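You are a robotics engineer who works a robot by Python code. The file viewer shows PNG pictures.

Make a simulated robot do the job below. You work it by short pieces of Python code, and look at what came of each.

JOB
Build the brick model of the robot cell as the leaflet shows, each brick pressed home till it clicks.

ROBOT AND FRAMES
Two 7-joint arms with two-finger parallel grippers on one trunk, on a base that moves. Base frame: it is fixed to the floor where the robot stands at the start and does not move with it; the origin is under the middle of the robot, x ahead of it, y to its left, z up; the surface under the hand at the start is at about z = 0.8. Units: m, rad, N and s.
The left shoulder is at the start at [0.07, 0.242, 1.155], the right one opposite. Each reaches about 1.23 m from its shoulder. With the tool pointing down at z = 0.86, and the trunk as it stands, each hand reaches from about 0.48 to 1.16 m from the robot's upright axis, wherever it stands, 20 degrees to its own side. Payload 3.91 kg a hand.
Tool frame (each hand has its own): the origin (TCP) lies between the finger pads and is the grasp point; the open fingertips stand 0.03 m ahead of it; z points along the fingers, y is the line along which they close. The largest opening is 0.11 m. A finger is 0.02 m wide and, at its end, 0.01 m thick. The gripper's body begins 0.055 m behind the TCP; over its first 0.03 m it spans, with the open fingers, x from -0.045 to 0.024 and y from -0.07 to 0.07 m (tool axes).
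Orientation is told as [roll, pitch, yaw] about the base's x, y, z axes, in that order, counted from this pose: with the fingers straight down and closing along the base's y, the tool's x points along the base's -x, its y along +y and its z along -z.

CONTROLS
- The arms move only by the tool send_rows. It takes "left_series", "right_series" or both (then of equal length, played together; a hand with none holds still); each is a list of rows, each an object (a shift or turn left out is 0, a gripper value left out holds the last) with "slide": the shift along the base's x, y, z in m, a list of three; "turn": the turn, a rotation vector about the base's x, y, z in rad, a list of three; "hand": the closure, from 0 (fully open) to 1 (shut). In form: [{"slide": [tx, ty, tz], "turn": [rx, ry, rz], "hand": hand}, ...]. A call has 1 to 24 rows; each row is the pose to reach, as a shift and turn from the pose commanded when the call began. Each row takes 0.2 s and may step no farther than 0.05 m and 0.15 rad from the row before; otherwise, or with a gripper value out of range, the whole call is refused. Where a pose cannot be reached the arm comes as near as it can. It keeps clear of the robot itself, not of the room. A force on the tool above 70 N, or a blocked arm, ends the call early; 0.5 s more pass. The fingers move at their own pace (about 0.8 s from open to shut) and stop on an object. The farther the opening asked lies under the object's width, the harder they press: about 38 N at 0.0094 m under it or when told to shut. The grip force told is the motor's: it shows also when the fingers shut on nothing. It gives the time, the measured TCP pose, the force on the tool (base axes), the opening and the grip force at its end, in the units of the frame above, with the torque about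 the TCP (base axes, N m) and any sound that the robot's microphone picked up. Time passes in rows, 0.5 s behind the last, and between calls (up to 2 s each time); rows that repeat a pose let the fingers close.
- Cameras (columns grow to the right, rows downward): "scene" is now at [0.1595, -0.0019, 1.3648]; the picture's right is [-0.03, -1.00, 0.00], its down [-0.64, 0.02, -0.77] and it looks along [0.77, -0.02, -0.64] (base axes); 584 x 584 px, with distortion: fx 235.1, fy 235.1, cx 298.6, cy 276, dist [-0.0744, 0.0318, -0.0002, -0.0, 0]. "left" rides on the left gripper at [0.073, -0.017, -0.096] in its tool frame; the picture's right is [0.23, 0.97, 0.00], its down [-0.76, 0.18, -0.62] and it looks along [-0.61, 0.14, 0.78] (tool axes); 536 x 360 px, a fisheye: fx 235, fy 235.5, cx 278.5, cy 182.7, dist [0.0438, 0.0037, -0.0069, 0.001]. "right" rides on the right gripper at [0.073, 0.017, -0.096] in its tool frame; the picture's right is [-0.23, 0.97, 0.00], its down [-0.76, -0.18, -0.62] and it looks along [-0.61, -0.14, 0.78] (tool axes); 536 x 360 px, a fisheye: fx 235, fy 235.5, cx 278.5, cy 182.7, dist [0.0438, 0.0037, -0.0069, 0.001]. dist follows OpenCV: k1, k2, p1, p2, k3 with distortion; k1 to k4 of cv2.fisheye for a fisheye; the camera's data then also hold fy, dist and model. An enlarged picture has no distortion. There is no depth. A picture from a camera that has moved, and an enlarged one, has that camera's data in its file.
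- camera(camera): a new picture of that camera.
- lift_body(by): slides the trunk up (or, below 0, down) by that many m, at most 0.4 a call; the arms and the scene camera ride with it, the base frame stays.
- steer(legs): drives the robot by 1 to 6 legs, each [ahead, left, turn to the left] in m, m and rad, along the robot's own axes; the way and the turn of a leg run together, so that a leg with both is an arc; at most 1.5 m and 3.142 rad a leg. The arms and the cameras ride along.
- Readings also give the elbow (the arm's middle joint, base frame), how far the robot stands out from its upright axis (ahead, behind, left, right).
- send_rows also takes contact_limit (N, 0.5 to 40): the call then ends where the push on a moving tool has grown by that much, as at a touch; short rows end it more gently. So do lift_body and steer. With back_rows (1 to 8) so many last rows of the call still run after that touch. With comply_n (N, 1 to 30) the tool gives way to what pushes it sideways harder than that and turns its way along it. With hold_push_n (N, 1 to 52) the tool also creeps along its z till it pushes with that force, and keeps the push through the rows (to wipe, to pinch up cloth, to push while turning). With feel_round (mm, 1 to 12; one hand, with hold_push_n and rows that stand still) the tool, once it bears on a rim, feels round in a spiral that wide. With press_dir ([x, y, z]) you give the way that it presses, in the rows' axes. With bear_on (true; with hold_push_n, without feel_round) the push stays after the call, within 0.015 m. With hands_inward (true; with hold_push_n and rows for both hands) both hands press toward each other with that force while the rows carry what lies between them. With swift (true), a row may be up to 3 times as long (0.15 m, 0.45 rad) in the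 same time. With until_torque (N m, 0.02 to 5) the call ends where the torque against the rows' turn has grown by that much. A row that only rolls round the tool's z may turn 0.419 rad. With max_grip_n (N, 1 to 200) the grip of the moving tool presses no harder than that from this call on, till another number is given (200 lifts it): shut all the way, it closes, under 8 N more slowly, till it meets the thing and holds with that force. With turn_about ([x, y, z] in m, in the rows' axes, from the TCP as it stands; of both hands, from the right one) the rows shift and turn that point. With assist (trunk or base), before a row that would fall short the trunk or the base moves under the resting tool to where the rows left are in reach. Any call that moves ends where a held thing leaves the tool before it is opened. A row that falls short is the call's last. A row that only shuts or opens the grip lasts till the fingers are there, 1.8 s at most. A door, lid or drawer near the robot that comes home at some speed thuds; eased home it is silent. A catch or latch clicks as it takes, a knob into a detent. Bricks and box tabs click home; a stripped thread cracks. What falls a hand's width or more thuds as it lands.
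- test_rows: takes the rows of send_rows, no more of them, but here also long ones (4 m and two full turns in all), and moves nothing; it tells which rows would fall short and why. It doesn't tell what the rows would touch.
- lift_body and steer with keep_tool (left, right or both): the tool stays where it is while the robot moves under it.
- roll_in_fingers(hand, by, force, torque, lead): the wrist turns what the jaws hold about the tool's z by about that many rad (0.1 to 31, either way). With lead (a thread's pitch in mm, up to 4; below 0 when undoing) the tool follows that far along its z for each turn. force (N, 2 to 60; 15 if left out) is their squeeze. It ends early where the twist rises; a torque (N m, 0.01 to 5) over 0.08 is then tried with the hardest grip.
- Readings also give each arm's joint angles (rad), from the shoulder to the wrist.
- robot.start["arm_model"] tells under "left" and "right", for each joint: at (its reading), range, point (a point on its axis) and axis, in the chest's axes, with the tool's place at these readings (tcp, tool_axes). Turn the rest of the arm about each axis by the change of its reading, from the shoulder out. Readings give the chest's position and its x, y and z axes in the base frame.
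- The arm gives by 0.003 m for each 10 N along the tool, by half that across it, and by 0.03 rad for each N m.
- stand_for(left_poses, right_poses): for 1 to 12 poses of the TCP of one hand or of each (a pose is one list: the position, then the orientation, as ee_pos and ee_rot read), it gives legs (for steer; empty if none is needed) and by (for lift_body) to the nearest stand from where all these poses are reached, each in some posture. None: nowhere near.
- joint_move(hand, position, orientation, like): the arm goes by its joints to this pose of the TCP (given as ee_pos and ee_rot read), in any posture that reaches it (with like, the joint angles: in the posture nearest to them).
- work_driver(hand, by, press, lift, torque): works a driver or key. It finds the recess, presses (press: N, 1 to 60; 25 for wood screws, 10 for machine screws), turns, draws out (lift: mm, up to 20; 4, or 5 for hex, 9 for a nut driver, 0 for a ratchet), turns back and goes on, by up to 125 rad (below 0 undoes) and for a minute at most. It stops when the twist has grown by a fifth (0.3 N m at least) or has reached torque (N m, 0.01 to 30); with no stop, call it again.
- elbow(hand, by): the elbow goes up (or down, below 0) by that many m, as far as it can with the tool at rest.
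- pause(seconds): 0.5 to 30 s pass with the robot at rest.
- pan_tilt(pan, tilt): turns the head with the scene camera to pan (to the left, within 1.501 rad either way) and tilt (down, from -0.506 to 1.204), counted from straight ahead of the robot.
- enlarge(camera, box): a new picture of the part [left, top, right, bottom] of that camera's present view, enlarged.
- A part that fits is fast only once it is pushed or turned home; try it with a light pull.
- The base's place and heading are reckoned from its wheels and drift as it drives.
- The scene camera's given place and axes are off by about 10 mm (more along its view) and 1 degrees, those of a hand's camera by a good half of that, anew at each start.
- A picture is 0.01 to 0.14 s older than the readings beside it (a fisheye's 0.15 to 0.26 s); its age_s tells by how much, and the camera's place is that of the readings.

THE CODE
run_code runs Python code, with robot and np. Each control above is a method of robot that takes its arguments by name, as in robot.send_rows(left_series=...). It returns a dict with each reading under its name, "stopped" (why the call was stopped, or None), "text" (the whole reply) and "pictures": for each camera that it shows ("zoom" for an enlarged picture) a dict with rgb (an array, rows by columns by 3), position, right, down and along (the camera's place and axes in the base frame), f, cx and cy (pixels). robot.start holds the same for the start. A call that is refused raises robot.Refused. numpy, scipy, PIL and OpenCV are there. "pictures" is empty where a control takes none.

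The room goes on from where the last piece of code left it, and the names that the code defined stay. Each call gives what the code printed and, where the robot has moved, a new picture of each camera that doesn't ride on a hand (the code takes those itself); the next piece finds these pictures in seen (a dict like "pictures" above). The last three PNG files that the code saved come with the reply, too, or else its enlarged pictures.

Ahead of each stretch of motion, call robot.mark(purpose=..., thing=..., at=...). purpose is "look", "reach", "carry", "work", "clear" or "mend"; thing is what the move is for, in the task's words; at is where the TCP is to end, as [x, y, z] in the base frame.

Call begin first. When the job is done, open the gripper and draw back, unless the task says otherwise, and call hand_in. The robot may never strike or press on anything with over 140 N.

Request:
begin()

```text
The code runs in /workdir/runs/start0.
time: 0.0
left_ee_pos: [0.6571, 0.3336, 1.0405]
left_ee_rot: [-0.002, 0.001, 0.001]
left_force: [-0.9, 0.2, 0.2]
left_torque: [0.04, -0.02, -0.03]
left_opening: 0.11
left_grasp_force: 0.0
left_joint angles: [1.065, 0.997, -0.77, 2.087, 1.497, -2.011, 0.963]
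left_elbow: [0.3557, 0.6812, 1.0255]
right_ee_pos: [0.6664, -0.1886, 1.1126]
right_ee_rot: [-0.002, 0.003, -0.001]
right_force: [-0.4, 0.0, 0.2]
right_torque: [0.04, -0.01, -0.03]
right_opening: 0.1101
right_grasp_force: 0.0
right_joint angles: [1.44, 0.81, -1.093, 2.042, -1.484, 1.95, -1.916]
right_elbow: [0.4663, -0.6107, 1.1211]
trunk travel left (down, up): [-0.6, 0.34]
robot x, y, heading: [-0.0016, -0.0013, 0.0]
stands out: [0.726, 0.27, 0.782, 0.703]
chest position: [0.0113, 0.002, 1.1539]
chest axes: [[1.0, 0.0, -0.009], [0.0, 1.0, -0.0008], [0.009, 0.0008, 1.0]]
head pan, tilt: [-0.031, 0.682]
at 0 s; pictures: scene
```

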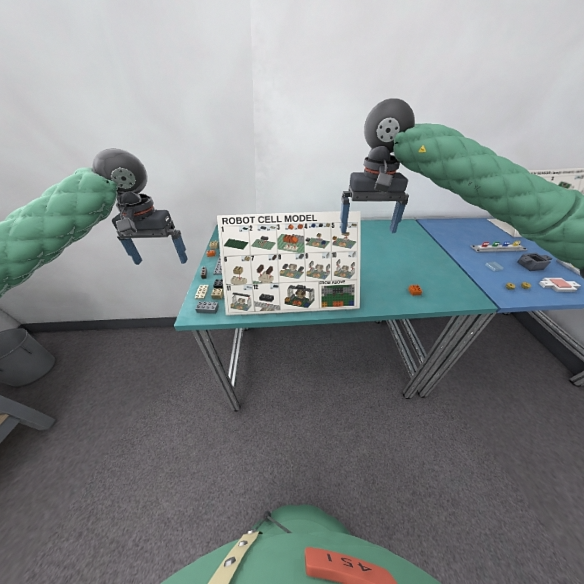

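```python
from PIL import Image
import json
print({k:(v if k!='pictures' else None) for k,v in robot.start.items() if k not in('text',)})
r=robot.enlarge(camera='scene',box=[210,200,370,325])
z=r['pictures']['zoom']; print({k:v for k,v in z.items() if k!='rgb'}, z['rgb'].shape)
Image.fromarray(z['rgb']).save('leaf.png')
r=robot.enlarge(camera='scene',box=[165,215,275,325])
Image.fromarray(r['pictures']['zoom']['rgb']).save('left.png')
```

```text
{'stopped': None, 'time': 0.0, 'left_ee_pos': [0.6571, 0.3336, 1.0405], 'left_ee_rot': [-0.002, 0.001, 0.001], 'left_force': [-0.9, 0.2, 0.2], 'left_torque': [0.04, -0.02, -0.03], 'left_opening': 0.11, 'left_grasp_force': 0.0, 'left_joint angles': [1.065, 0.997, -0.77, 2.087, 1.497, -2.011, 0.963], 'left_elbow': [0.3557, 0.6812, 1.0255], 'right_ee_pos': [0.6664, -0.1886, 1.1126], 'right_ee_rot': [-0.002, 0.003, -0.001], 'right_force': [-0.4, 0.0, 0.2], 'right_torque': [0.04, -0.01, -0.03], 'right_opening': 0.1101, 'right_grasp_force': 0.0, 'right_joint angles': [1.44, 0.81, -1.093, 2.042, -1.484, 1.95, -1.916], 'right_elbow': [0.4663, -0.6107, 1.1211], 'trunk travel left (down, up)': [-0.6, 0.34], 'robot x, y, heading': [-0.0016, -0.0013, 0.0], 'stands out': [0.726, 0.27, 0.782, 0.703], 'chest position': [0.0113, 0.002, 1.1539], 'chest axes': [[1.0, 0.0, -0.009], [0.0, 1.0, -0.0008], [0.009, 0.0008, 1.0]], 'head pan, tilt': [-0.031, 0.682], 'pictures': None, 'arm_model': {'left': {'at': [1.06465, 0.99711, -0.77021, 2.08672, 1.49819, -2.01044, 0.9629], 'range': [[-1.15192, 2.96706], [-0.40143, 2.56563], [-2.56563, 2.56563], [0.03491, 2.51327], [-2.86234, 2.86234], [-2.00713, 2.00713], [-3.00197, 3.00197]], 'point': [[0.0596, 0.1549, 0.0014], [0.0596, 0.2415, 0.0015], [0.137, 0.3778, -0.0404], [0.3494, 0.6819, -0.125], [0.4619, 0.5833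, -0.0577], [0.6349, 0.331, 0.0893], [0.6358, 0.331, 0.0343]], 'axis': [[0.0, -1.0, -0.0008], [0.4769, -0.0007, 0.8789], [-0.477, -0.8402, 0.2581], [0.1979, -0.3888, -0.8998], [-0.5096, 0.7434, -0.4332], [-0.8208, -0.5711, -0.0144], [-0.0167, -0.0013, 0.9999]], 'slides': [False, False, False, False, False, False, False], 'tcp': [0.638, 0.3312, -0.1006], 'tool_axes': [[-0.9999, 0.0, -0.0167], [0.0, 1.0, 0.0013], [0.0167, 0.0013, -0.9999]]}, 'right': {'at': [1.43937, 0.80931, -1.09327, 2.04134, -1.48423, 1.94971, -1.91567], 'range': [[-1.15192, 2.96706], [-0.40143, 2.56563], [-2.56563, 2.56563], [0.03491, 2.51327], [-2.86234, 2.86234], [-2.00713, 2.00713], [-3.00197, 3.00197]], 'point': [[0.0596, -0.1568, 0.0012], [0.0596, -0.2435, 0.0011], [0.1707, -0.3609, -0.0127], [0.4557, -0.6122, -0.0308], [0.5393, -0.4862, 0.0328], [0.644, -0.1895, 0.1603], [0.6449, -0.1895, 0.1053]], 'axis': [[0.0, -1.0, -0.0008], [-0.1222, 0.0008, -0.9925], [0.6848, -0.7238, -0.0849], [-0.2217, -0.3179, 0.9218], [0.3082, 0.874, 0.3756], [-0.9408, 0.3386, -0.0158], [0.0169, 0.0004, -0.9999]], 'slides': [False, False, False, False, False, False, False], 'tcp': [0.6472, -0.1894, -0.0297], 'tool_axes': [[-0.9999, 0.0006, -0.0169], [0.0006, 1.0, 0.0004], [0.0169, 0.0004, -0.9999]]}}}
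{'position': array([ 0.1595, -0.0019,  1.3648]), 'right': array([-0.031 , -0.9995,  0.0011]), 'down': array([-0.6376,  0.0189, -0.7701]), 'along': array([ 0.7697, -0.0246, -0.6379]), 'f': 845.0, 'cx': 323.7, 'cy': 341.5, 'age_s': 0.12} (584, 584, 3)
at 0 s; pictures: leaf.png, left.png
```

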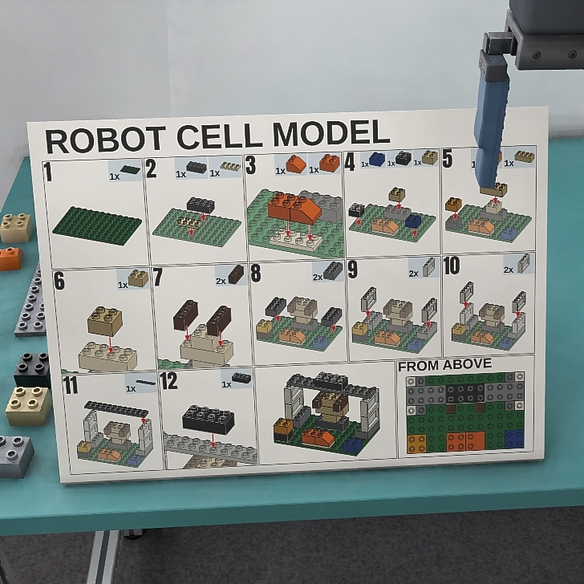

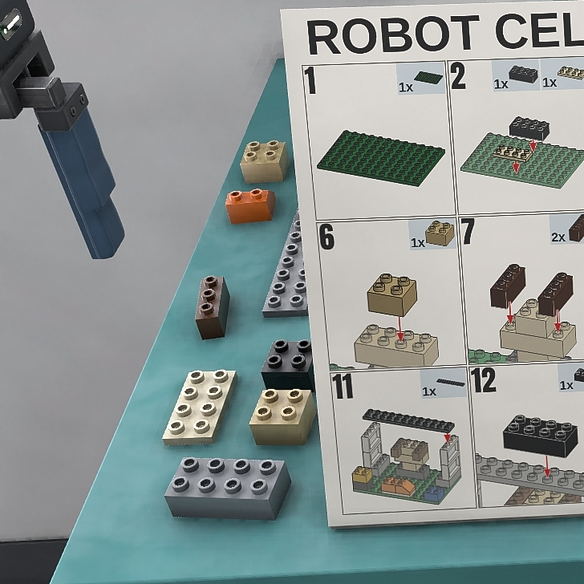

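```python
def zoom(cam,box,name=None):
    r=robot.enlarge(camera=cam,box=box)
    z=r['pictures']['zoom']
    if name: Image.fromarray(z['rgb']).save(name)
    return z
za=zoom('scene',[216,218,280,282],'a.png')
zb=zoom('scene',[268,215,332,279],'b.png')
zc=zoom('scene',[300,215,364,279],'c.png')
print(za['f'],za['rgb'].shape)
```

```text
2111.4 (584, 584, 3)
at 0 s; pictures: a.png, b.png, c.png
```

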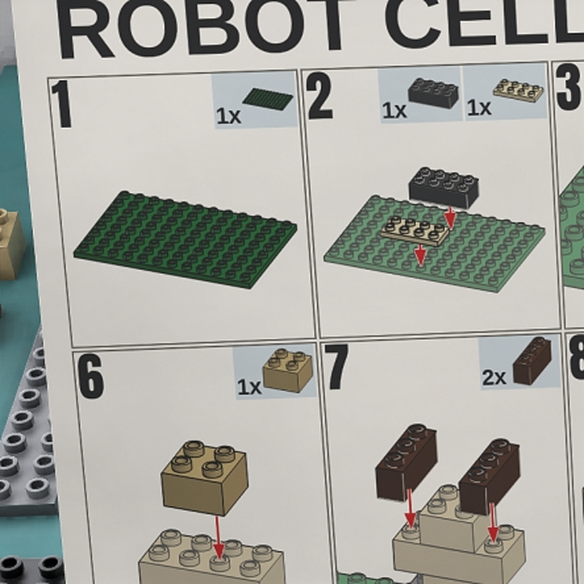

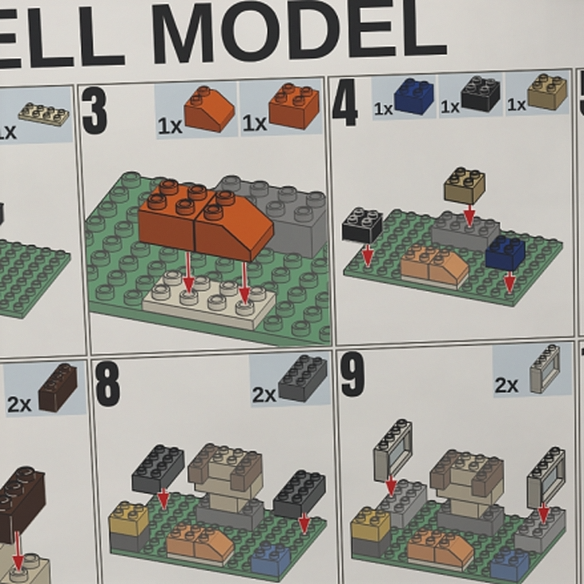

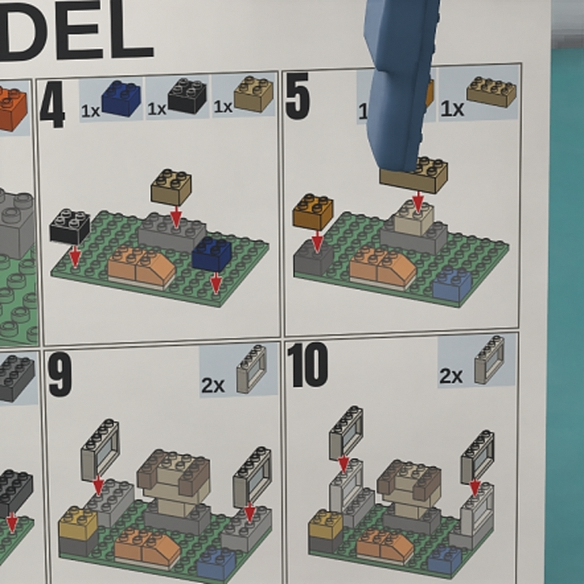

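```python
za=zoom('scene',[222,273,270,321],'a.png')
zb=zoom('scene',[276,272,324,320],'b.png')
zc=zoom('scene',[316,272,364,320],'c.png')
```

```text
at 0 s; pictures: a.png, b.png, c.png
```

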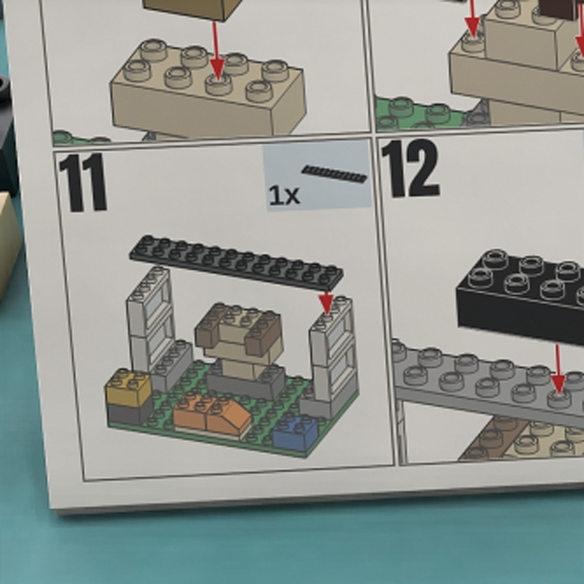

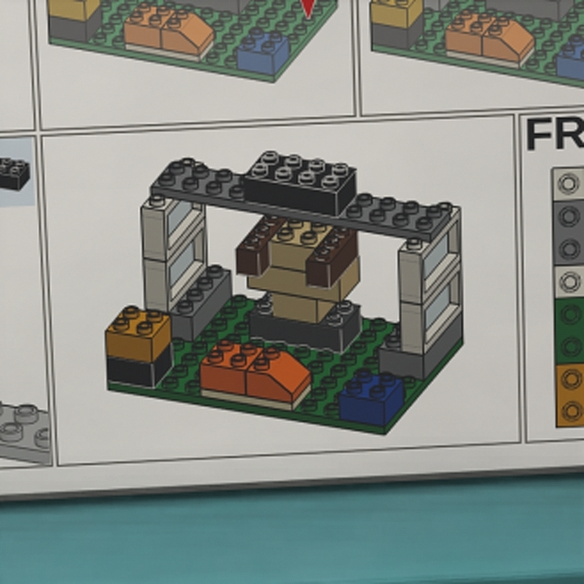

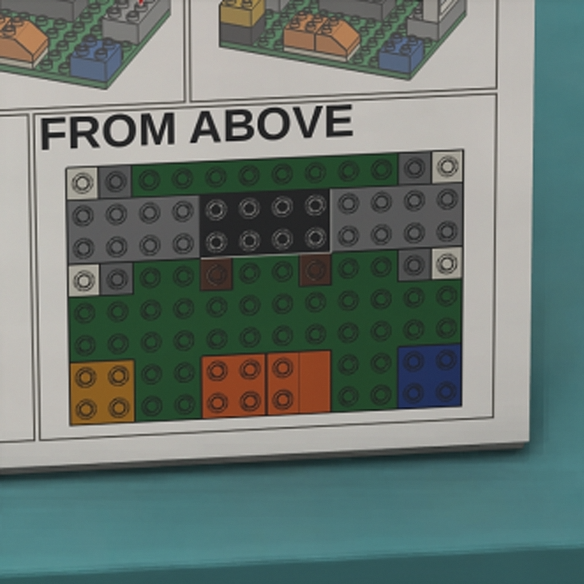

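```python
import cv2
sc=robot.camera(camera='scene')['pictures']['scene']
print({k:v for k,v in sc.items() if k!='rgb'})
def ray(p,u,v):
    f=p['f']; fy=p.get('fy',f)
    if 'dist' in p and p['dist'] is not None:
        K=np.array([[f,0,p['cx']],[0,fy,p['cy']],[0,0,1]],float)
        pts=np.array([[[u,v]]],float)
        if 'fish' in str(p.get('model','')):
            q=cv2.fisheye.undistortPoints(pts,K,np.array(p['dist'],float).reshape(4,1))[0,0]
        else:
            q=cv2.undistortPoints(pts,K,np.array(p['dist'],float))[0,0]
    else:
        q=[(u-p['cx'])/f,(v-p['cy'])/fy]
    d=np.array(p['right'])*q[0]+np.array(p['down'])*q[1]+np.array(p['along'])
    return d/np.linalg.norm(d)
def hit(p,u,v,z):
    d=ray(p,u,v); o=np.array(p['position'])
    return o+d*(z-o[2])/d[2]
for n,(u,v) in dict(fl=(175,326),fr=(497,308),br=(415,219),bl=(218,222),leafL=(226,316),leafR=(360,309),orange=(414,291),grey=(206,308)).items():
    print(n,hit(sc,u,v,0.8).round(3))
zoom('scene',[350,190,584,340],'a.png')
for c in ['left','right']:
    p=robot.camera(camera=c)['pictures'][c]
    print({k:v for k,v in p.items() if k!='rgb'})
    Image.fromarray(p['rgb']).resize((1072,720),Image.LANCZOS).save(c+'.png')
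```

```text
{'position': array([ 0.1595, -0.0019,  1.3648]), 'right': array([-0.031 , -0.9995,  0.0011]), 'down': array([-0.6376,  0.0189, -0.7701]), 'along': array([ 0.7697, -0.0246, -0.6379]), 'f': 235.1, 'cx': 298.6, 'cy': 276.0, 'fy': 235.1, 'dist': array([-0.0744,  0.0318, -0.0002, -0.    ,  0.    ]), 'model': 'radial', 'age_s': 0.12}
fl [0.613 0.36  0.8  ]
fr [ 0.653 -0.683  0.8  ]
br [ 1.312 -0.677  0.8  ]
bl [1.301 0.389 0.8  ]
leafL [0.651 0.211 0.8  ]
leafR [ 0.668 -0.217  0.8  ]
orange [ 0.745 -0.431  0.8  ]
grey [0.686 0.284 0.8  ]
{'position': array([0.5843, 0.3169, 1.1363]), 'right': array([-0.2272,  0.9738,  0.0027]), 'down': array([0.7628, 0.1762, 0.6221]), 'along': array([ 0.6053,  0.1434, -0.783 ]), 'f': 235.0, 'cx': 278.5, 'cy': 182.7, 'fy': 235.5, 'dist': array([ 0.0438,  0.0037, -0.0069,  0.001 ]), 'model': 'fisheye', 'age_s': 0.224}
{'position': array([ 0.5955, -0.1727,  1.2078]), 'right': array([ 0.2285,  0.9735, -0.0014]), 'down': array([ 0.7622, -0.1781,  0.6223]), 'along': array([ 0.6055, -0.1433, -0.7828]), 'f': 235.0, 'cx': 278.5, 'cy': 182.7, 'fy': 235.5, 'dist': array([ 0.0438,  0.0037, -0.0069,  0.001 ]), 'model': 'fisheye', 'age_s': 0.231}
at 0 s; pictures: a.png, left.png, right.png
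```

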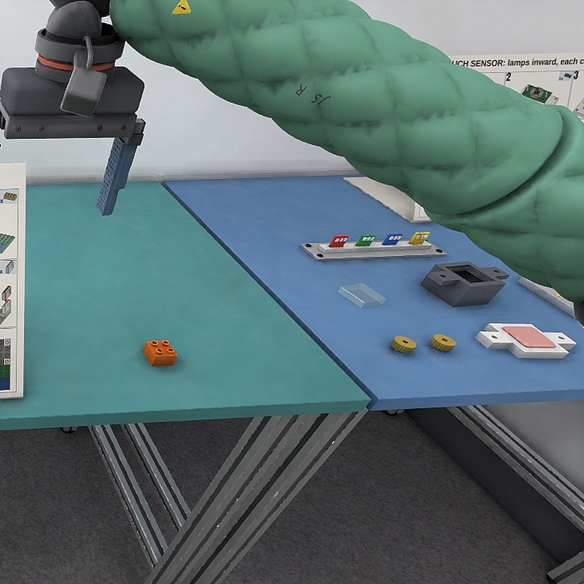

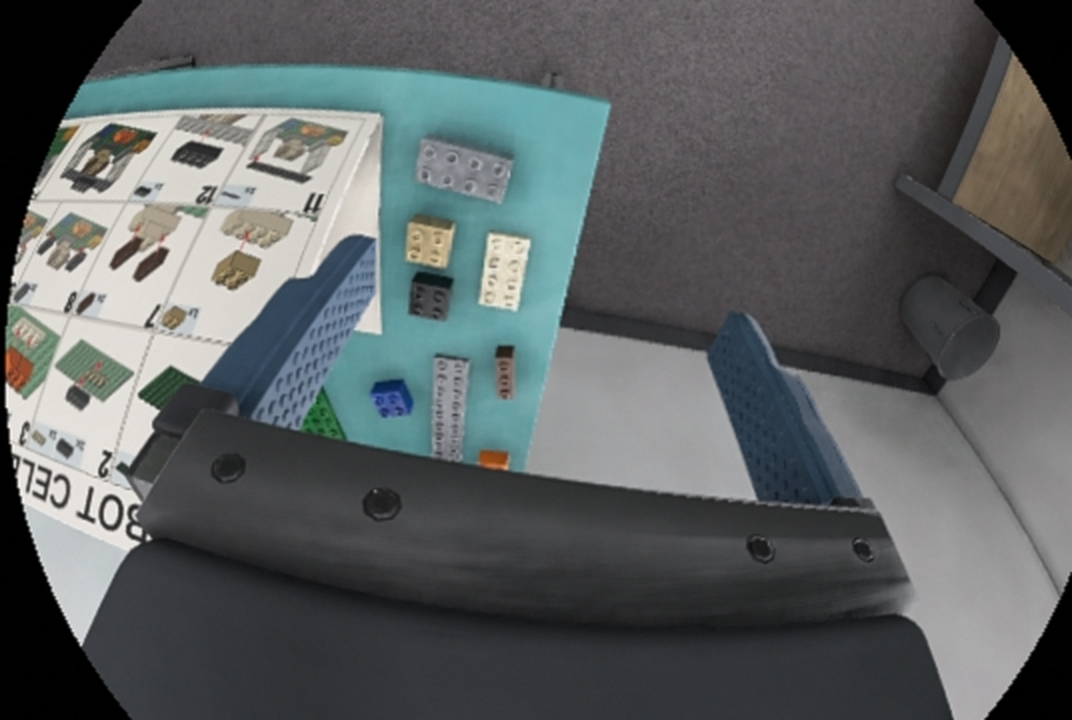

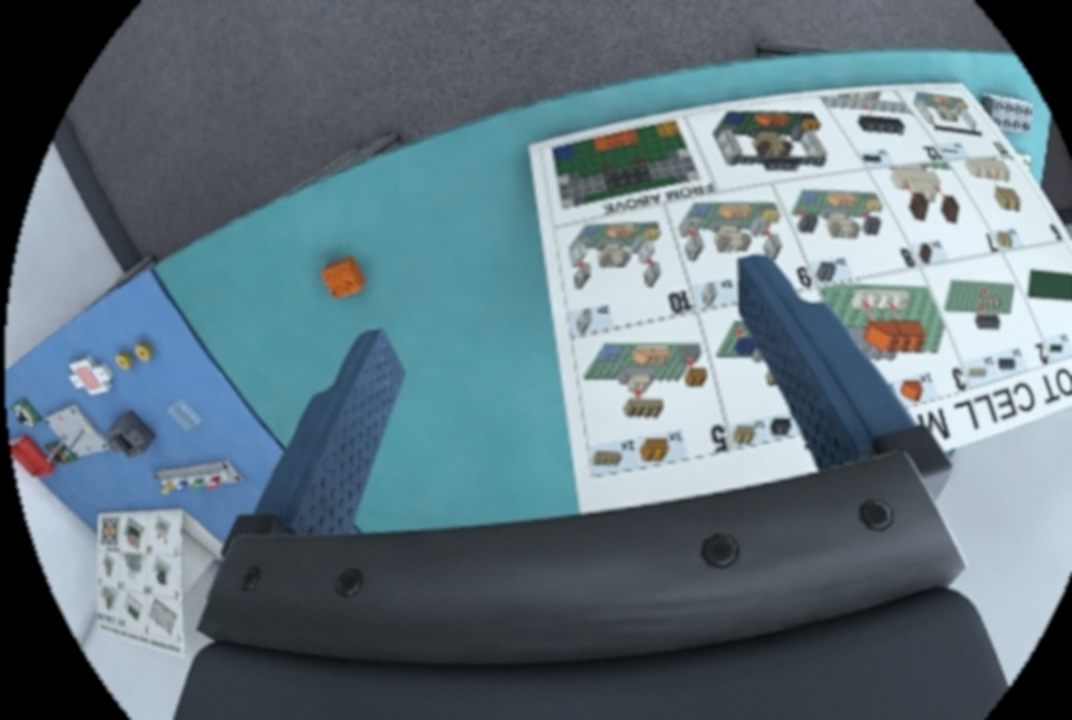

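```python
zl=zoom('scene',[210,200,370,325])
# corners in the enlarged picture
cs=[(27,122),(548,106),(545,458),(59,483)]
rs=[ray(zl,*c) for c in cs]
o=np.array(zl['position'])
from scipy.optimize import least_squares
def res(x):
    P=[o+r*t for r,t in zip(rs,x)]
    return [*(P[0]-P[1]-(P[3]-P[2])), (P[2][2]+P[3][2])/2-0.805]
s=least_squares(res,[0.8]*4)
P=[o+r*t for r,t in zip(rs,s.x)]
for p in P: print(p.round(3))
print(np.linalg.norm(P[0]-P[1]),np.linalg.norm(P[1]-P[2]))
zoom('left',[130,50,310,240],'a.png')
zoom('scene',[0,200,260,460],'b.png')
pl=robot.camera(camera='left')['pictures']['left']
for n,(u,v) in dict(grey=(232,85),blue=(196,199),green=(165,212),wedge_f=(190,57),wedge_b=(190,166),corner=(305,52)).items():
    print(n,hit(pl,u,v,0.8).round(3))
```

```text
[0.804 0.217 1.066]
[ 0.819 -0.209  1.068]
[ 0.666 -0.215  0.806]
[0.651 0.211 0.804]
0.4266417971300466 0.30356417230252547
grey [0.685 0.272 0.8  ]
blue [0.922 0.226 0.8  ]
green [0.981 0.154 0.8  ]
wedge_f [0.653 0.206 0.8  ]
wedge_b [0.843 0.215 0.8  ]
corner [0.616 0.362 0.8  ]
at 0 s; pictures: a.png, b.png
```

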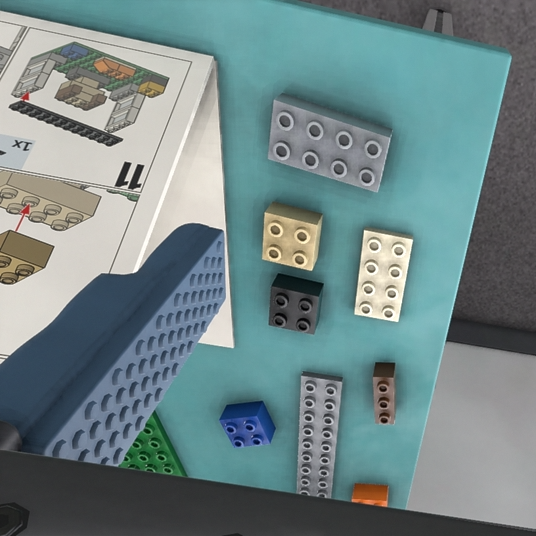

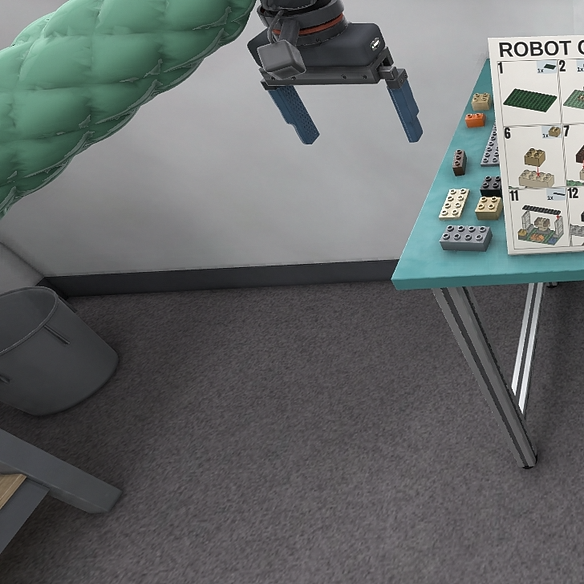

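```python
robot.mark(purpose='look',thing='bricks and plate behind the leaflet',at=[0.657,0.334,1.37])
r=robot.lift_body(by=0.33)
print(r['text'])
for c in ['left','right']:
    p=robot.camera(camera=c)['pictures'][c]
    Image.fromarray(p['rgb']).resize((1072,720),Image.LANCZOS).save(c+'.png')
```

```text
time: 4.6
left_ee_pos: [0.6575, 0.3334, 1.37]
left_ee_rot: [-0.004, 0.003, 0.001]
left_force: [-0.8, -0.3, 0.2]
left_torque: [0.0, 0.02, 0.03]
left_opening: 0.11
left_grasp_force: 0.1
left_joint angles: [1.061, 1.0, -0.766, 2.091, 1.501, -2.011, 0.965]
left_elbow: [0.3562, 0.6809, 1.3554]
right_ee_pos: [0.6678, -0.1862, 1.4416]
right_ee_rot: [-0.002, 0.003, -0.001]
right_force: [-0.7, -0.4, 0.2]
right_torque: [-0.01, -0.03, 0.04]
right_opening: 0.1101
right_grasp_force: 0.1
right_joint angles: [1.44, 0.812, -1.094, 2.046, -1.482, 1.95, -1.911]
right_elbow: [0.4635, -0.6155, 1.4512]
trunk travel left (down, up): [-0.93, 0.01]
robot x, y, heading: [-0.0016, -0.0013, 0.0]
stands out: [0.727, 0.27, 0.783, 0.703]
chest position: [0.014, 0.0013, 1.4847]
chest axes: [[1.0, 0.0, -0.0092], [0.0, 1.0, -0.0009], [0.0092, 0.0009, 1.0]]
head pan, tilt: [-0.031, 0.682]
at 5 s; pictures: scene, left.png, right.png
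```

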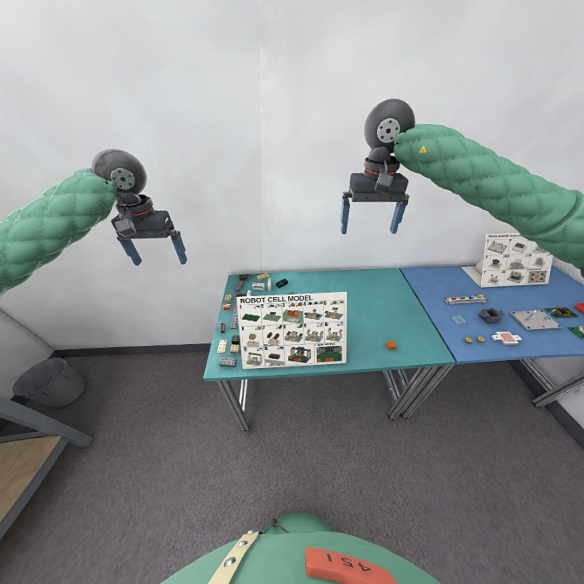

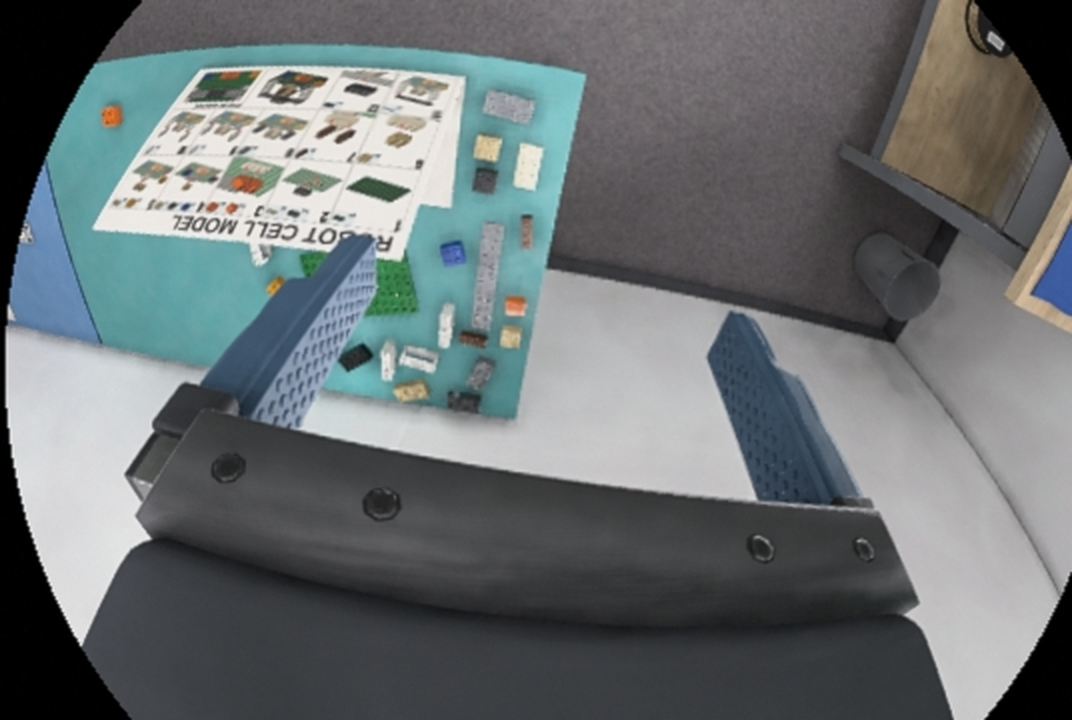

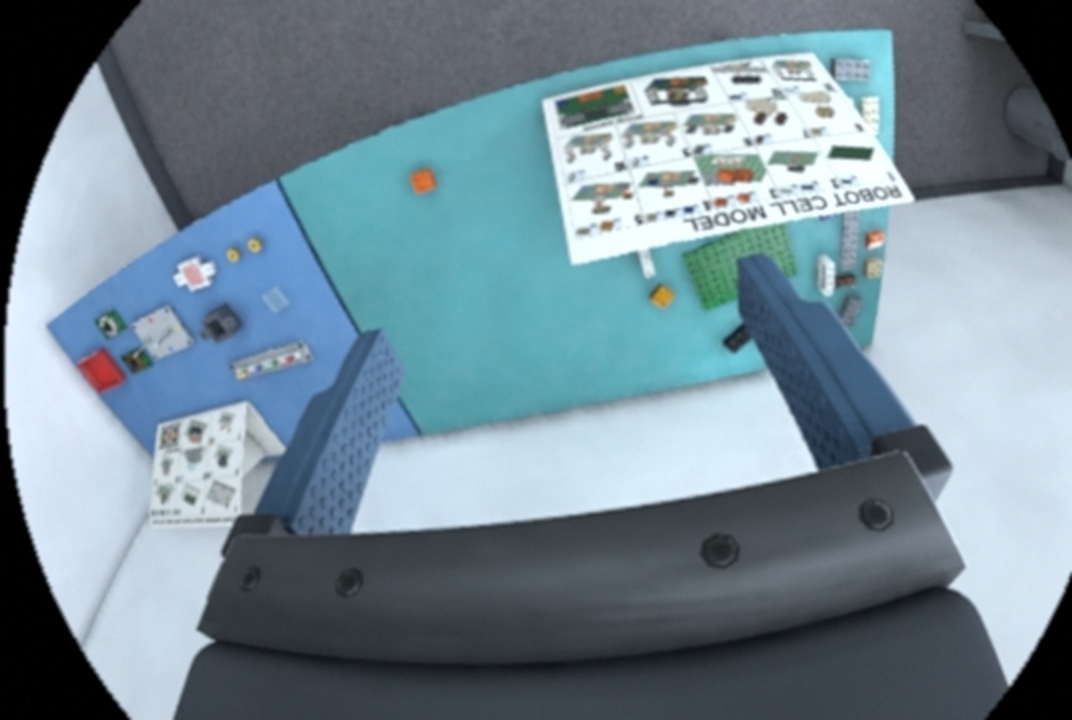

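```python
za=zoom('left',[170,100,280,220],'a.png')
zb=zoom('right',[300,90,450,200],'b.png')
zc=zoom('scene',[215,262,305,312],'c.png')
pl=robot.camera(camera='left')['pictures']['left']
pr=robot.camera(camera='right')['pictures']['right']
sc=robot.camera(camera='scene')['pictures']['scene']
for n,(u,v) in dict(wall1=(275,131),wall2=(447,168),bin=(447,138),woodleg=(421,74),tbl_bl=(258,209),tbl_fl=(292,37)).items():
    print(n,hit(pl,u,v,0.0).round(2),hit(pl,u,v,0.8).round(3))
for n,(u,v) in dict(wall1=(205,349),wall2=(58,356),bin=(58,405),woodleg=(85,445),wood2=(0,400)).items():
    print(n,hit(sc,u,v,0.0).round(2),hit(sc,u,v,0.8).round(3))
```

```text
wall1 [1.28 0.45 0.  ] [0.901 0.38  0.8  ]
wall2 [1.21 2.   0.  ] [0.87  1.082 0.8  ]
bin [0.96 1.8  0.  ] [0.755 0.991 0.8  ]
woodleg [0.6 1.3 0. ] [0.592 0.762 0.8  ]
tbl_bl [2.05 0.47 0.  ] [1.248 0.388 0.8  ]
tbl_fl [0.65 0.41 0.  ] [0.616 0.361 0.8  ]
wall1 [1.28 0.74 0.  ] [0.751 0.39  0.8  ]
wall2 [1.23 1.95 0.  ] [0.726 1.027 0.8  ]
bin [0.85 1.65 0.  ] [0.525 0.87  0.8  ]
woodleg [0.61 1.3  0.  ] [0.398 0.687 0.8  ]
wood2 [0.91 2.06 0.  ] [0.557 1.087 0.8  ]
at 5 s; pictures: a.png, b.png, c.png
```

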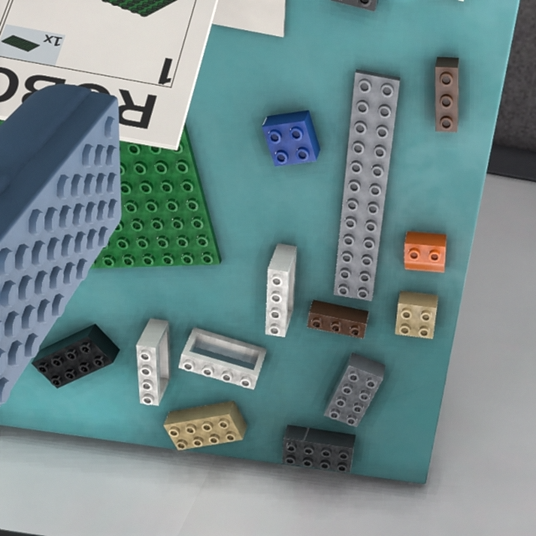

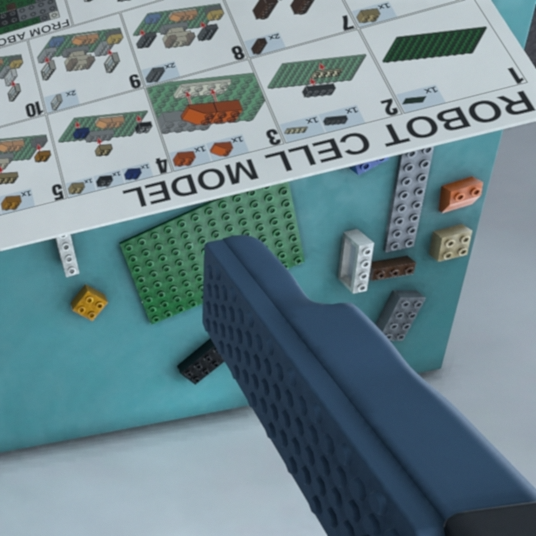

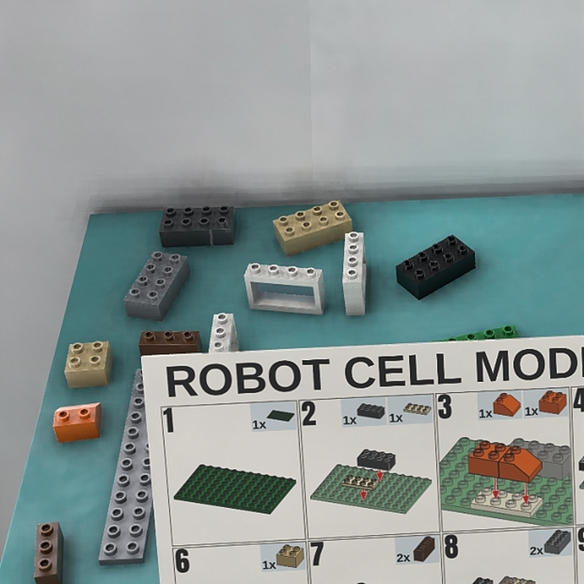

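```python
for z in (0.2,0.3,0.4): print(z,hit(sc,300,513,z).round(3))
za=zoom('scene',[256,305,284,330],'a.png')
zb=zoom('scene',[300,300,348,348],'b.png')
zc=zoom('scene',[195,355,275,440],'c.png')
print(robot.stand_for(left_poses=[[1.23,0.28,0.835,0,0,0],[0.745,-0.431,0.835,0,0,0],[0.685,0.272,0.835,0,0,0],[1.0,0.08,0.95,0,0,0]])['text'])
```

```text
0.2 [ 0.262 -0.013  0.2  ]
0.3 [ 0.256 -0.012  0.3  ]
0.4 [ 0.249 -0.011  0.4  ]
legs: [[0.45, 0.0, 0.0]]
by: -0.1
at 5 s; pictures: scene, a.png, b.png, c.png
```

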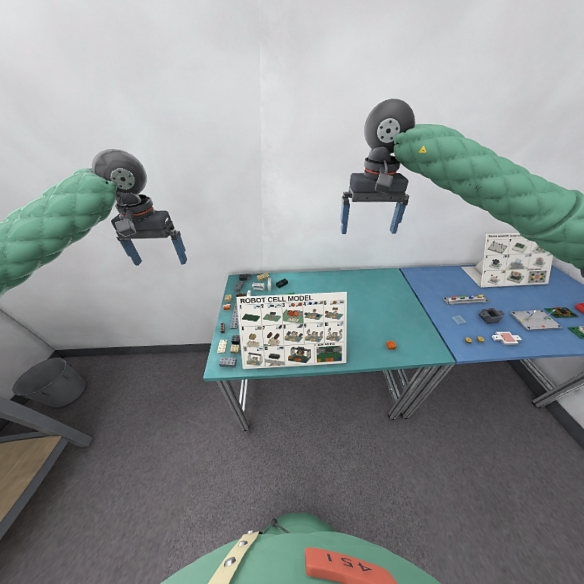

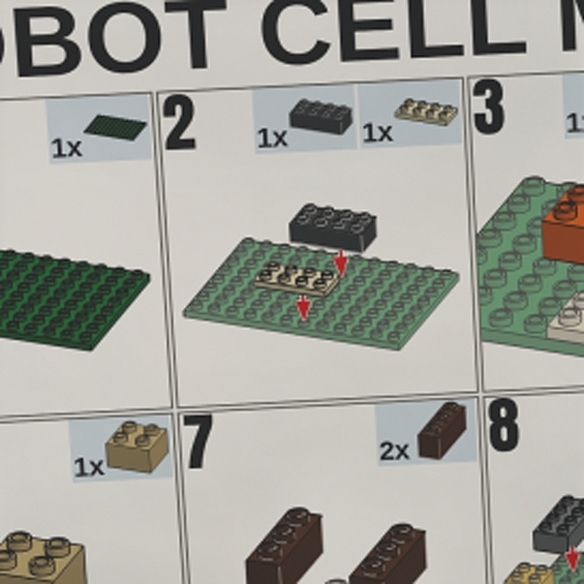

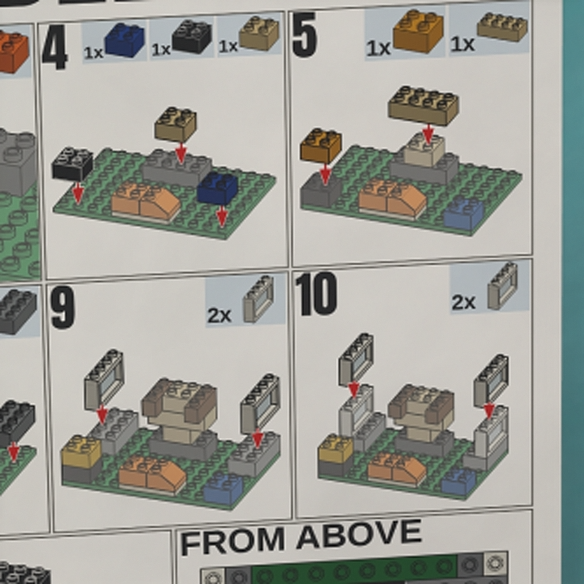

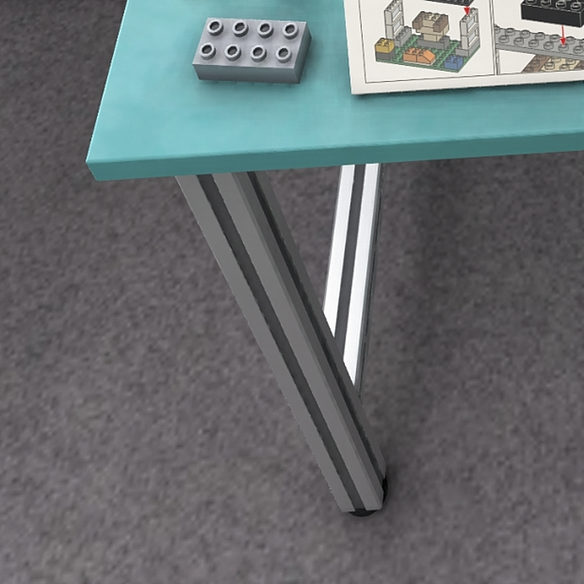

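```python
from scipy.spatial.transform import Rotation as Rot
R0=np.diag([-1.,1.,-1.])
def R_of(rpy): return Rot.from_euler('xyz',rpy).as_matrix()@R0
def rpy_of(R): return Rot.from_matrix(R@R0.T).as_euler('xyz')
AM=robot.start['arm_model']
def fk(hand,q):
    m=AM[hand]; R=np.eye(3); t=np.zeros(3); pts=[]
    for i in range(7):
        p=np.array(m['point'][i]); a=np.array(m['axis'][i]); a=a/np.linalg.norm(a)
        pts.append(R@p+t)
        Ri=Rot.from_rotvec(a*(q[i]-m['at'][i])).as_matrix()
        t=R@(p-Ri@p)+t; R=R@Ri
    return R@np.array(m['tcp'])+t, R@np.array(m['tool_axes']).T, np.array(pts)
def ik(hand,pos,R,q0,elbow_z=None,w=0.02):
    m=AM[hand]; lo=np.array(m['range'])[:,0]; hi=np.array(m['range'])[:,1]
    q0=np.clip(q0,lo+1e-3,hi-1e-3)
    def f(q):
        p,Rt,pts=fk(hand,q)
        e=[*(p-pos),*(0.3*Rot.from_matrix(Rt@R.T).as_rotvec()),*(0.002*(q-q0))]
        if elbow_z is not None: e.append(w*(pts[3][2]-elbow_z))
        return e
    s=least_squares(f,q0,bounds=(lo,hi))
    p,Rt,pts=fk(hand,s.x)
    return s.x,np.linalg.norm(p-pos)+0.3*np.linalg.norm(Rot.from_matrix(Rt@R.T).as_rotvec()),pts
LEAF=[np.array(p) for p in P]
gr=np.array([LEAF[3]+(LEAF[2]-LEAF[3])*a+(LEAF[0]-LEAF[3])*b for a in np.linspace(0,1,44) for b in np.linspace(0,1,31)])
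def segdist(a,b,G):
    d=b-a; t=np.clip((G-a)@d/(d@d),0,1)
    return np.linalg.norm(G-a-t[:,None]*d,axis=1).min()
q0=np.array(r['left_joint angles'])
m=AM['left']; print(np.linalg.norm(np.array(m['point'][3])-m['point'][1]),np.linalg.norm(np.array(m['point'][3])-m['point'][5]))
T=dict(far=[1.23,0.28,0.835],tan=[1.22,0.16,0.835],orange=[0.745,-0.431,0.835],near=[0.685,0.272,0.835],pl=[0.95,0.08,0.84],pl2=[0.95,0.0,0.84],winD=[0.97,-0.09,0.85],yel=[1.07,-0.07,0.835])
for chest in ([0.34,0.05,1.485],[0.34,0.05,1.40],[0.34,0.15,1.40]):
    chest=np.array(chest); print(chest)
    for n,p in T.items():
        q,e,pts=ik('left',np.array(p)-chest,R_of([0,0,0]),q0)
        pts=pts+chest
        print(' ',n,round(e,4),q.round(2),'elbow',pts[3].round(2),'clr',round(segdist(pts[3],pts[5],gr),3))
```

```text
0.542160907849321 0.5005652305144654
[0.34  0.05  1.485]
  far 0.0 [ 0.87  0.43 -1.16  0.99  1.   -1.31  0.51] elbow [0.8  0.49 1.18] clr 0.249
  tan 0.0 [ 0.88  0.31 -1.2   0.99  0.96 -1.33  0.64] elbow [0.82 0.42 1.17] clr 0.191
  orange 0.0 [ 0.63 -0.37 -1.56  1.11  0.64 -1.5   1.51] elbow [0.69 0.06 1.09] clr 0.077
  near 0.0 [ 0.27  0.97 -1.25  2.19  0.55 -1.35  1.22] elbow [0.5  0.72 1.17] clr 0.1
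  pl 0.0 [ 0.64  0.48 -1.26  1.69  0.76 -1.49  1.11] elbow [0.71 0.51 1.1 ] clr 0.061
  pl2 0.0 [ 0.67  0.36 -1.3   1.62  0.74 -1.51  1.17] elbow [0.73 0.45 1.09] clr 0.036
  winD 0.0 [ 0.72  0.2  -1.33  1.48  0.76 -1.52  1.2 ] elbow [0.77 0.36 1.09] clr 0.027
  yel 0.0 [ 0.8   0.15 -1.3   1.24  0.82 -1.43  1.03] elbow [0.8  0.34 1.12] clr 0.069
[0.34 0.05 1.4 ]
  far 0.0 [ 0.91  0.5  -1.13  1.16  1.02 -1.43  0.57] elbow [0.8  0.52 1.12] clr 0.263
  tan 0.0 [ 0.93  0.37 -1.18  1.16  0.98 -1.45  0.7 ] elbow [0.82 0.46 1.11] clr 0.203
  orange 0.0 [ 0.7  -0.35 -1.53  1.26  0.69 -1.62  1.57] elbow [0.72 0.07 1.03] clr 0.051
  near 0.0 [ 0.33  1.02 -1.22  2.35  0.63 -1.46  1.26] elbow [0.51 0.73 1.11] clr 0.1
  pl 0.0 [ 0.69  0.51 -1.22  1.82  0.83 -1.61  1.16] elbow [0.72 0.53 1.04] clr 0.076
  pl2 0.0 [ 0.72  0.38 -1.27  1.75  0.81 -1.63  1.22] elbow [0.75 0.46 1.03] clr 0.061
  winD 0.0 [ 0.78  0.22 -1.3   1.61  0.82 -1.64  1.25] elbow [0.79 0.38 1.03] clr 0.052
  yel 0.0 [ 0.85  0.19 -1.27  1.38  0.87 -1.55  1.09] elbow [0.81 0.36 1.06] clr 0.083
[0.34 0.15 1.4 ]
  far 0.0 [ 0.93  0.38 -1.17  1.13  0.99 -1.44  0.67] elbow [0.82 0.56 1.11] clr 0.294
  tan 0.0 [ 0.95  0.23 -1.21  1.07  0.96 -1.45  0.77] elbow [0.85 0.48 1.11] clr 0.228
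  orange 0.0902 [ 0.73 -0.4  -1.57  1.19  0.73 -1.47  1.59] elbow [0.73 0.15 1.04] clr 0.052
  near 0.0 [ 0.38  0.8  -1.28  2.31  0.59 -1.61  1.36] elbow [0.56 0.76 1.03] clr 0.1
  pl 0.0 [ 0.73  0.35 -1.28  1.73  0.8  -1.63  1.23] elbow [0.76 0.54 1.02] clr 0.091
  pl2 0.0 [ 0.76  0.21 -1.31  1.62  0.8  -1.64  1.28] elbow [0.78 0.47 1.02] clr 0.075
  winD 0.0 [ 0.82  0.05 -1.34  1.45  0.81 -1.62  1.29] elbow [0.8  0.38 1.04] clr 0.06
  yel 0.0 [ 0.89  0.02 -1.31  1.21  0.86 -1.53  1.12] elbow [0.83 0.37 1.07] clr 0.093
at 5 s; pictures: none, as the robot has not moved
```

```python
def Rz(a): return Rot.from_euler('z',a).as_matrix()
T=dict(far=[1.23,0.28,0.835],tan=[1.22,0.16,0.835],near=[0.685,0.272,0.835],pl=[0.95,0.08,0.84],pl2=[0.95,0.0,0.84],winD=[0.97,-0.09,0.85],yel=[1.07,-0.07,0.835])
for st in ([0.31,0.30,-0.26,1.44],[0.36,0.45,-0.35,1.40],[0.42,0.55,-0.45,1.36]):
    chest=np.array([st[0]+0.012,st[1],st[3]]); Rc=Rz(st[2]); print(st)
    for n,p in T.items():
        out=[]
        for ez in (1.0,1.1,1.2,1.3,1.4):
            q,e,pts=ik('left',Rc.T@(np.array(p)-chest),Rc.T@R_of([0,0,-1.57]),q0,elbow_z=ez-st[3],w=0.05)
            pts=pts@Rc.T+chest
            out.append('%s z%.2f x%.2f c%.3f'%('' if e<0.002 else 'X',pts[3][2],pts[3][0],segdist(pts[3],pts[5],gr)))
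        print('  ',n.ljust(5),' |'.join(out))
    for n,p in dict(orange=[0.745,-0.431,0.835],put=[0.95,0.09,0.85]).items():
        out=[]
        for ez in (1.2,1.3,1.4,1.5):
            q,e,pts=ik('right',Rc.T@(np.array(p)-chest),Rc.T@R_of([0,0,1.57]),np.array(r['right_joint angles']),elbow_z=ez-st[3],w=0.05)
            pts=pts@Rc.T+chest
            out.append('%s z%.2f c%.3f'%('' if e<0.002 else 'X',pts[3][2],segdist(pts[3],pts[5],gr)))
        print('  R',n.ljust(5),' |'.join(out),q.round(2))
```

```text
[0.31, 0.3, -0.26, 1.44]
   far    z1.04 x0.80 c0.275 | z1.11 x0.86 c0.329 | z1.20 x0.91 c0.359 | z1.28 x0.95 c0.374 | z1.37 x0.98 c0.378
   tan    z1.05 x0.81 c0.192 | z1.11 x0.87 c0.254 | z1.20 x0.92 c0.295 | z1.28 x0.96 c0.318 | z1.36 x0.97 c0.327
   near   z1.01 x0.65 c0.100 | z1.10 x0.79 c0.100 | z1.19 x0.89 c0.100 | z1.29 x0.95 c0.100 | z1.37 x0.98 c0.100
   pl     z1.01 x0.77 c0.097 | z1.10 x0.86 c0.119 | z1.19 x0.92 c0.138 | z1.29 x0.96 c0.144 | z1.38 x0.97 c0.144
   pl2    z1.01 x0.77 c0.073 | z1.10 x0.86 c0.105 | z1.19 x0.92 c0.135 | z1.29 x0.95 c0.140 | z1.38 x0.96 c0.140
   winD   z1.03 x0.75 c0.031 | z1.10 x0.85 c0.086 | z1.19 x0.90 c0.140 | z1.29 x0.93 c0.152 | z1.37 x0.92 c0.151
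   yel    z1.05 x0.76 c0.040 | z1.11 x0.84 c0.105 | z1.19 x0.90 c0.167 | z1.28 x0.93 c0.209 | z1.36 x0.92 c0.219
  R orange X z1.38 c0.190 |X z1.38 c0.190 |X z1.38 c0.190 |X z1.38 c0.190 [ 1.46  1.08 -2.57  1.65 -2.86  0.28 -3.  ]
  R put   X z1.45 c0.082 |X z1.45 c0.082 |X z1.45 c0.082 |X z1.45 c0.083 [ 1.64  0.18 -2.57  1.78 -2.03  0.6  -3.  ]
[0.36, 0.45, -0.35, 1.4]
   far    z1.02 x0.89 c0.361 | z1.10 x0.96 c0.392 | z1.19 x1.01 c0.406 | z1.28 x1.04 c0.411 | z1.37 x1.05 c0.408
   tan    z1.03 x0.89 c0.275 | z1.10 x0.96 c0.322 | z1.19 x1.01 c0.347 | z1.28 x1.03 c0.357 | z1.36 x1.02 c0.354
   near   z1.00 x0.87 c0.100 | z1.10 x0.96 c0.100 | z1.19 x1.01 c0.100 | z1.29 x1.03 c0.100 | z1.38 x1.00 c0.100
   pl     z1.01 x0.87 c0.131 | z1.10 x0.95 c0.146 | z1.19 x1.00 c0.146 | z1.29 x1.02 c0.146 | z1.38 x1.00 c0.145
   pl2    z1.01 x0.85 c0.109 | z1.10 x0.93 c0.138 | z1.19 x0.98 c0.143 | z1.29 x0.99 c0.143 | z1.37 x0.97 c0.141
   winD   z1.03 x0.80 c0.058 | z1.10 x0.88 c0.111 | z1.19 x0.93 c0.149 | z1.28 x0.94 c0.153 | z1.36 x0.91 c0.149
   yel    z1.06 x0.81 c0.079 | z1.11 x0.88 c0.135 | z1.19 x0.93 c0.184 | z1.27 x0.93 c0.211 | z1.32 x0.91 c0.211
  R orange X z1.34 c0.224 |X z1.34 c0.224 |X z1.34 c0.224 |X z1.34 c0.224 [ 1.44  1.06 -2.57  1.3  -2.86 -0.15 -3.  ]
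  R put   X z1.43 c0.062 |X z1.43 c0.062 |X z1.43 c0.062 |X z1.43 c0.062 [ 1.69  0.38 -2.57  1.91 -2.23  0.65 -3.  ]
[0.42, 0.55, -0.45, 1.36]
   far    z1.01 x1.00 c0.410 | z1.10 x1.07 c0.423 | z1.19 x1.11 c0.428 | z1.28 x1.13 c0.428 | z1.37 x1.12 c0.425
   tan    z1.02 x0.98 c0.343 | z1.10 x1.05 c0.371 | z1.19 x1.09 c0.384 | z1.28 x1.10 c0.387 | z1.36 x1.08 c0.379
   near   z1.00 x0.99 c0.100 | z1.09 x1.04 c0.099 | z1.19 x1.07 c0.099 | z1.29 x1.06 c0.098 | z1.38 x1.01 c0.099
   pl     z1.00 x0.97 c0.146 | z1.10 x1.03 c0.146 | z1.19 x1.06 c0.146 | z1.29 x1.07 c0.146 | z1.38 x1.03 c0.146
   pl2    z1.01 x0.92 c0.142 | z1.10 x0.99 c0.143 | z1.19 x1.03 c0.143 | z1.28 x1.02 c0.143 | z1.37 x0.98 c0.142
   winD   z1.03 x0.85 c0.091 | z1.10 x0.93 c0.139 | z1.19 x0.96 c0.156 | z1.28 x0.96 c0.155 | z1.33 x0.93 c0.152
   yel    z1.06 x0.86 c0.126 | z1.11 x0.93 c0.174 | z1.19 x0.97 c0.209 | z1.26 x0.96 c0.222 | z1.30 x0.94 c0.217
  R orange X z1.11 c0.201 |X z1.11 c0.201 |X z1.11 c0.201 |X z1.11 c0.202 [ 1.01  0.7  -2.57  0.03 -2.86 -1.33 -2.96]
  R put   X z1.41 c0.048 |X z1.41 c0.048 |X z1.41 c0.048 |X z1.41 c0.048 [ 1.73  0.48 -2.57  2.   -2.35  0.69 -3.  ]
at 5 s; pictures: none, as the robot has not moved
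```

```python
print('leg foot',hit(sc,246,429,0.0).round(3))
th=-0.40
V=np.array([[np.sin(th),-(1-np.cos(th))],[1-np.cos(th),np.sin(th)]])/th
al=np.linalg.solve(V,[0.30,0.33]); print(al)
robot.mark(purpose='reach',thing='stand by the plate and bricks',at=[1.035,0.38,1.37])
r=robot.steer(legs=[[float(al[0]),float(al[1]),th]])
print(r['text'])
for c in ['left','right']:
    p=robot.camera(camera=c)['pictures'][c]
    Image.fromarray(p['rgb']).resize((1072,720),Image.LANCZOS).save(c+'.png')
```

```text
leg foot [0.674 0.319 0.   ]
[0.22998929 0.38558822]
time: 7.4
left_ee_pos: [1.0234, 0.3895, 1.3687]
left_ee_rot: [-0.002, 0.002, -0.384]
left_force: [0.3, 0.1, 0.2]
left_torque: [0.0, 0.03, 0.03]
left_opening: 0.11
left_grasp_force: 0.1
left_joint angles: [1.065, 0.998, -0.766, 2.098, 1.504, -2.014, 0.974]
left_elbow: [0.8792, 0.8223, 1.355]
right_ee_pos: [0.8396, -0.0972, 1.4418]
right_ee_rot: [-0.003, 0.002, -0.384]
right_force: [-0.1, 0.6, 0.6]
right_torque: [0.0, 0.03, -0.02]
right_opening: 0.1101
right_grasp_force: 0.0
right_joint angles: [1.44, 0.819, -1.091, 2.053, -1.478, 1.95, -1.911]
right_elbow: [0.4883, -0.4201, 1.4515]
trunk travel left (down, up): [-0.929, 0.011]
robot x, y, heading: [0.2891, 0.3272, -0.376]
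stands out: [0.727, 0.27, 0.786, 0.701]
chest position: [0.3054, 0.3247, 1.4829]
chest axes: [[0.927, -0.3748, -0.0111], [0.3748, 0.9271, -0.0038], [0.0118, -0.0006, 0.9999]]
head pan, tilt: [-0.031, 0.682]
at 7 s; pictures: scene, left.png, right.png
```

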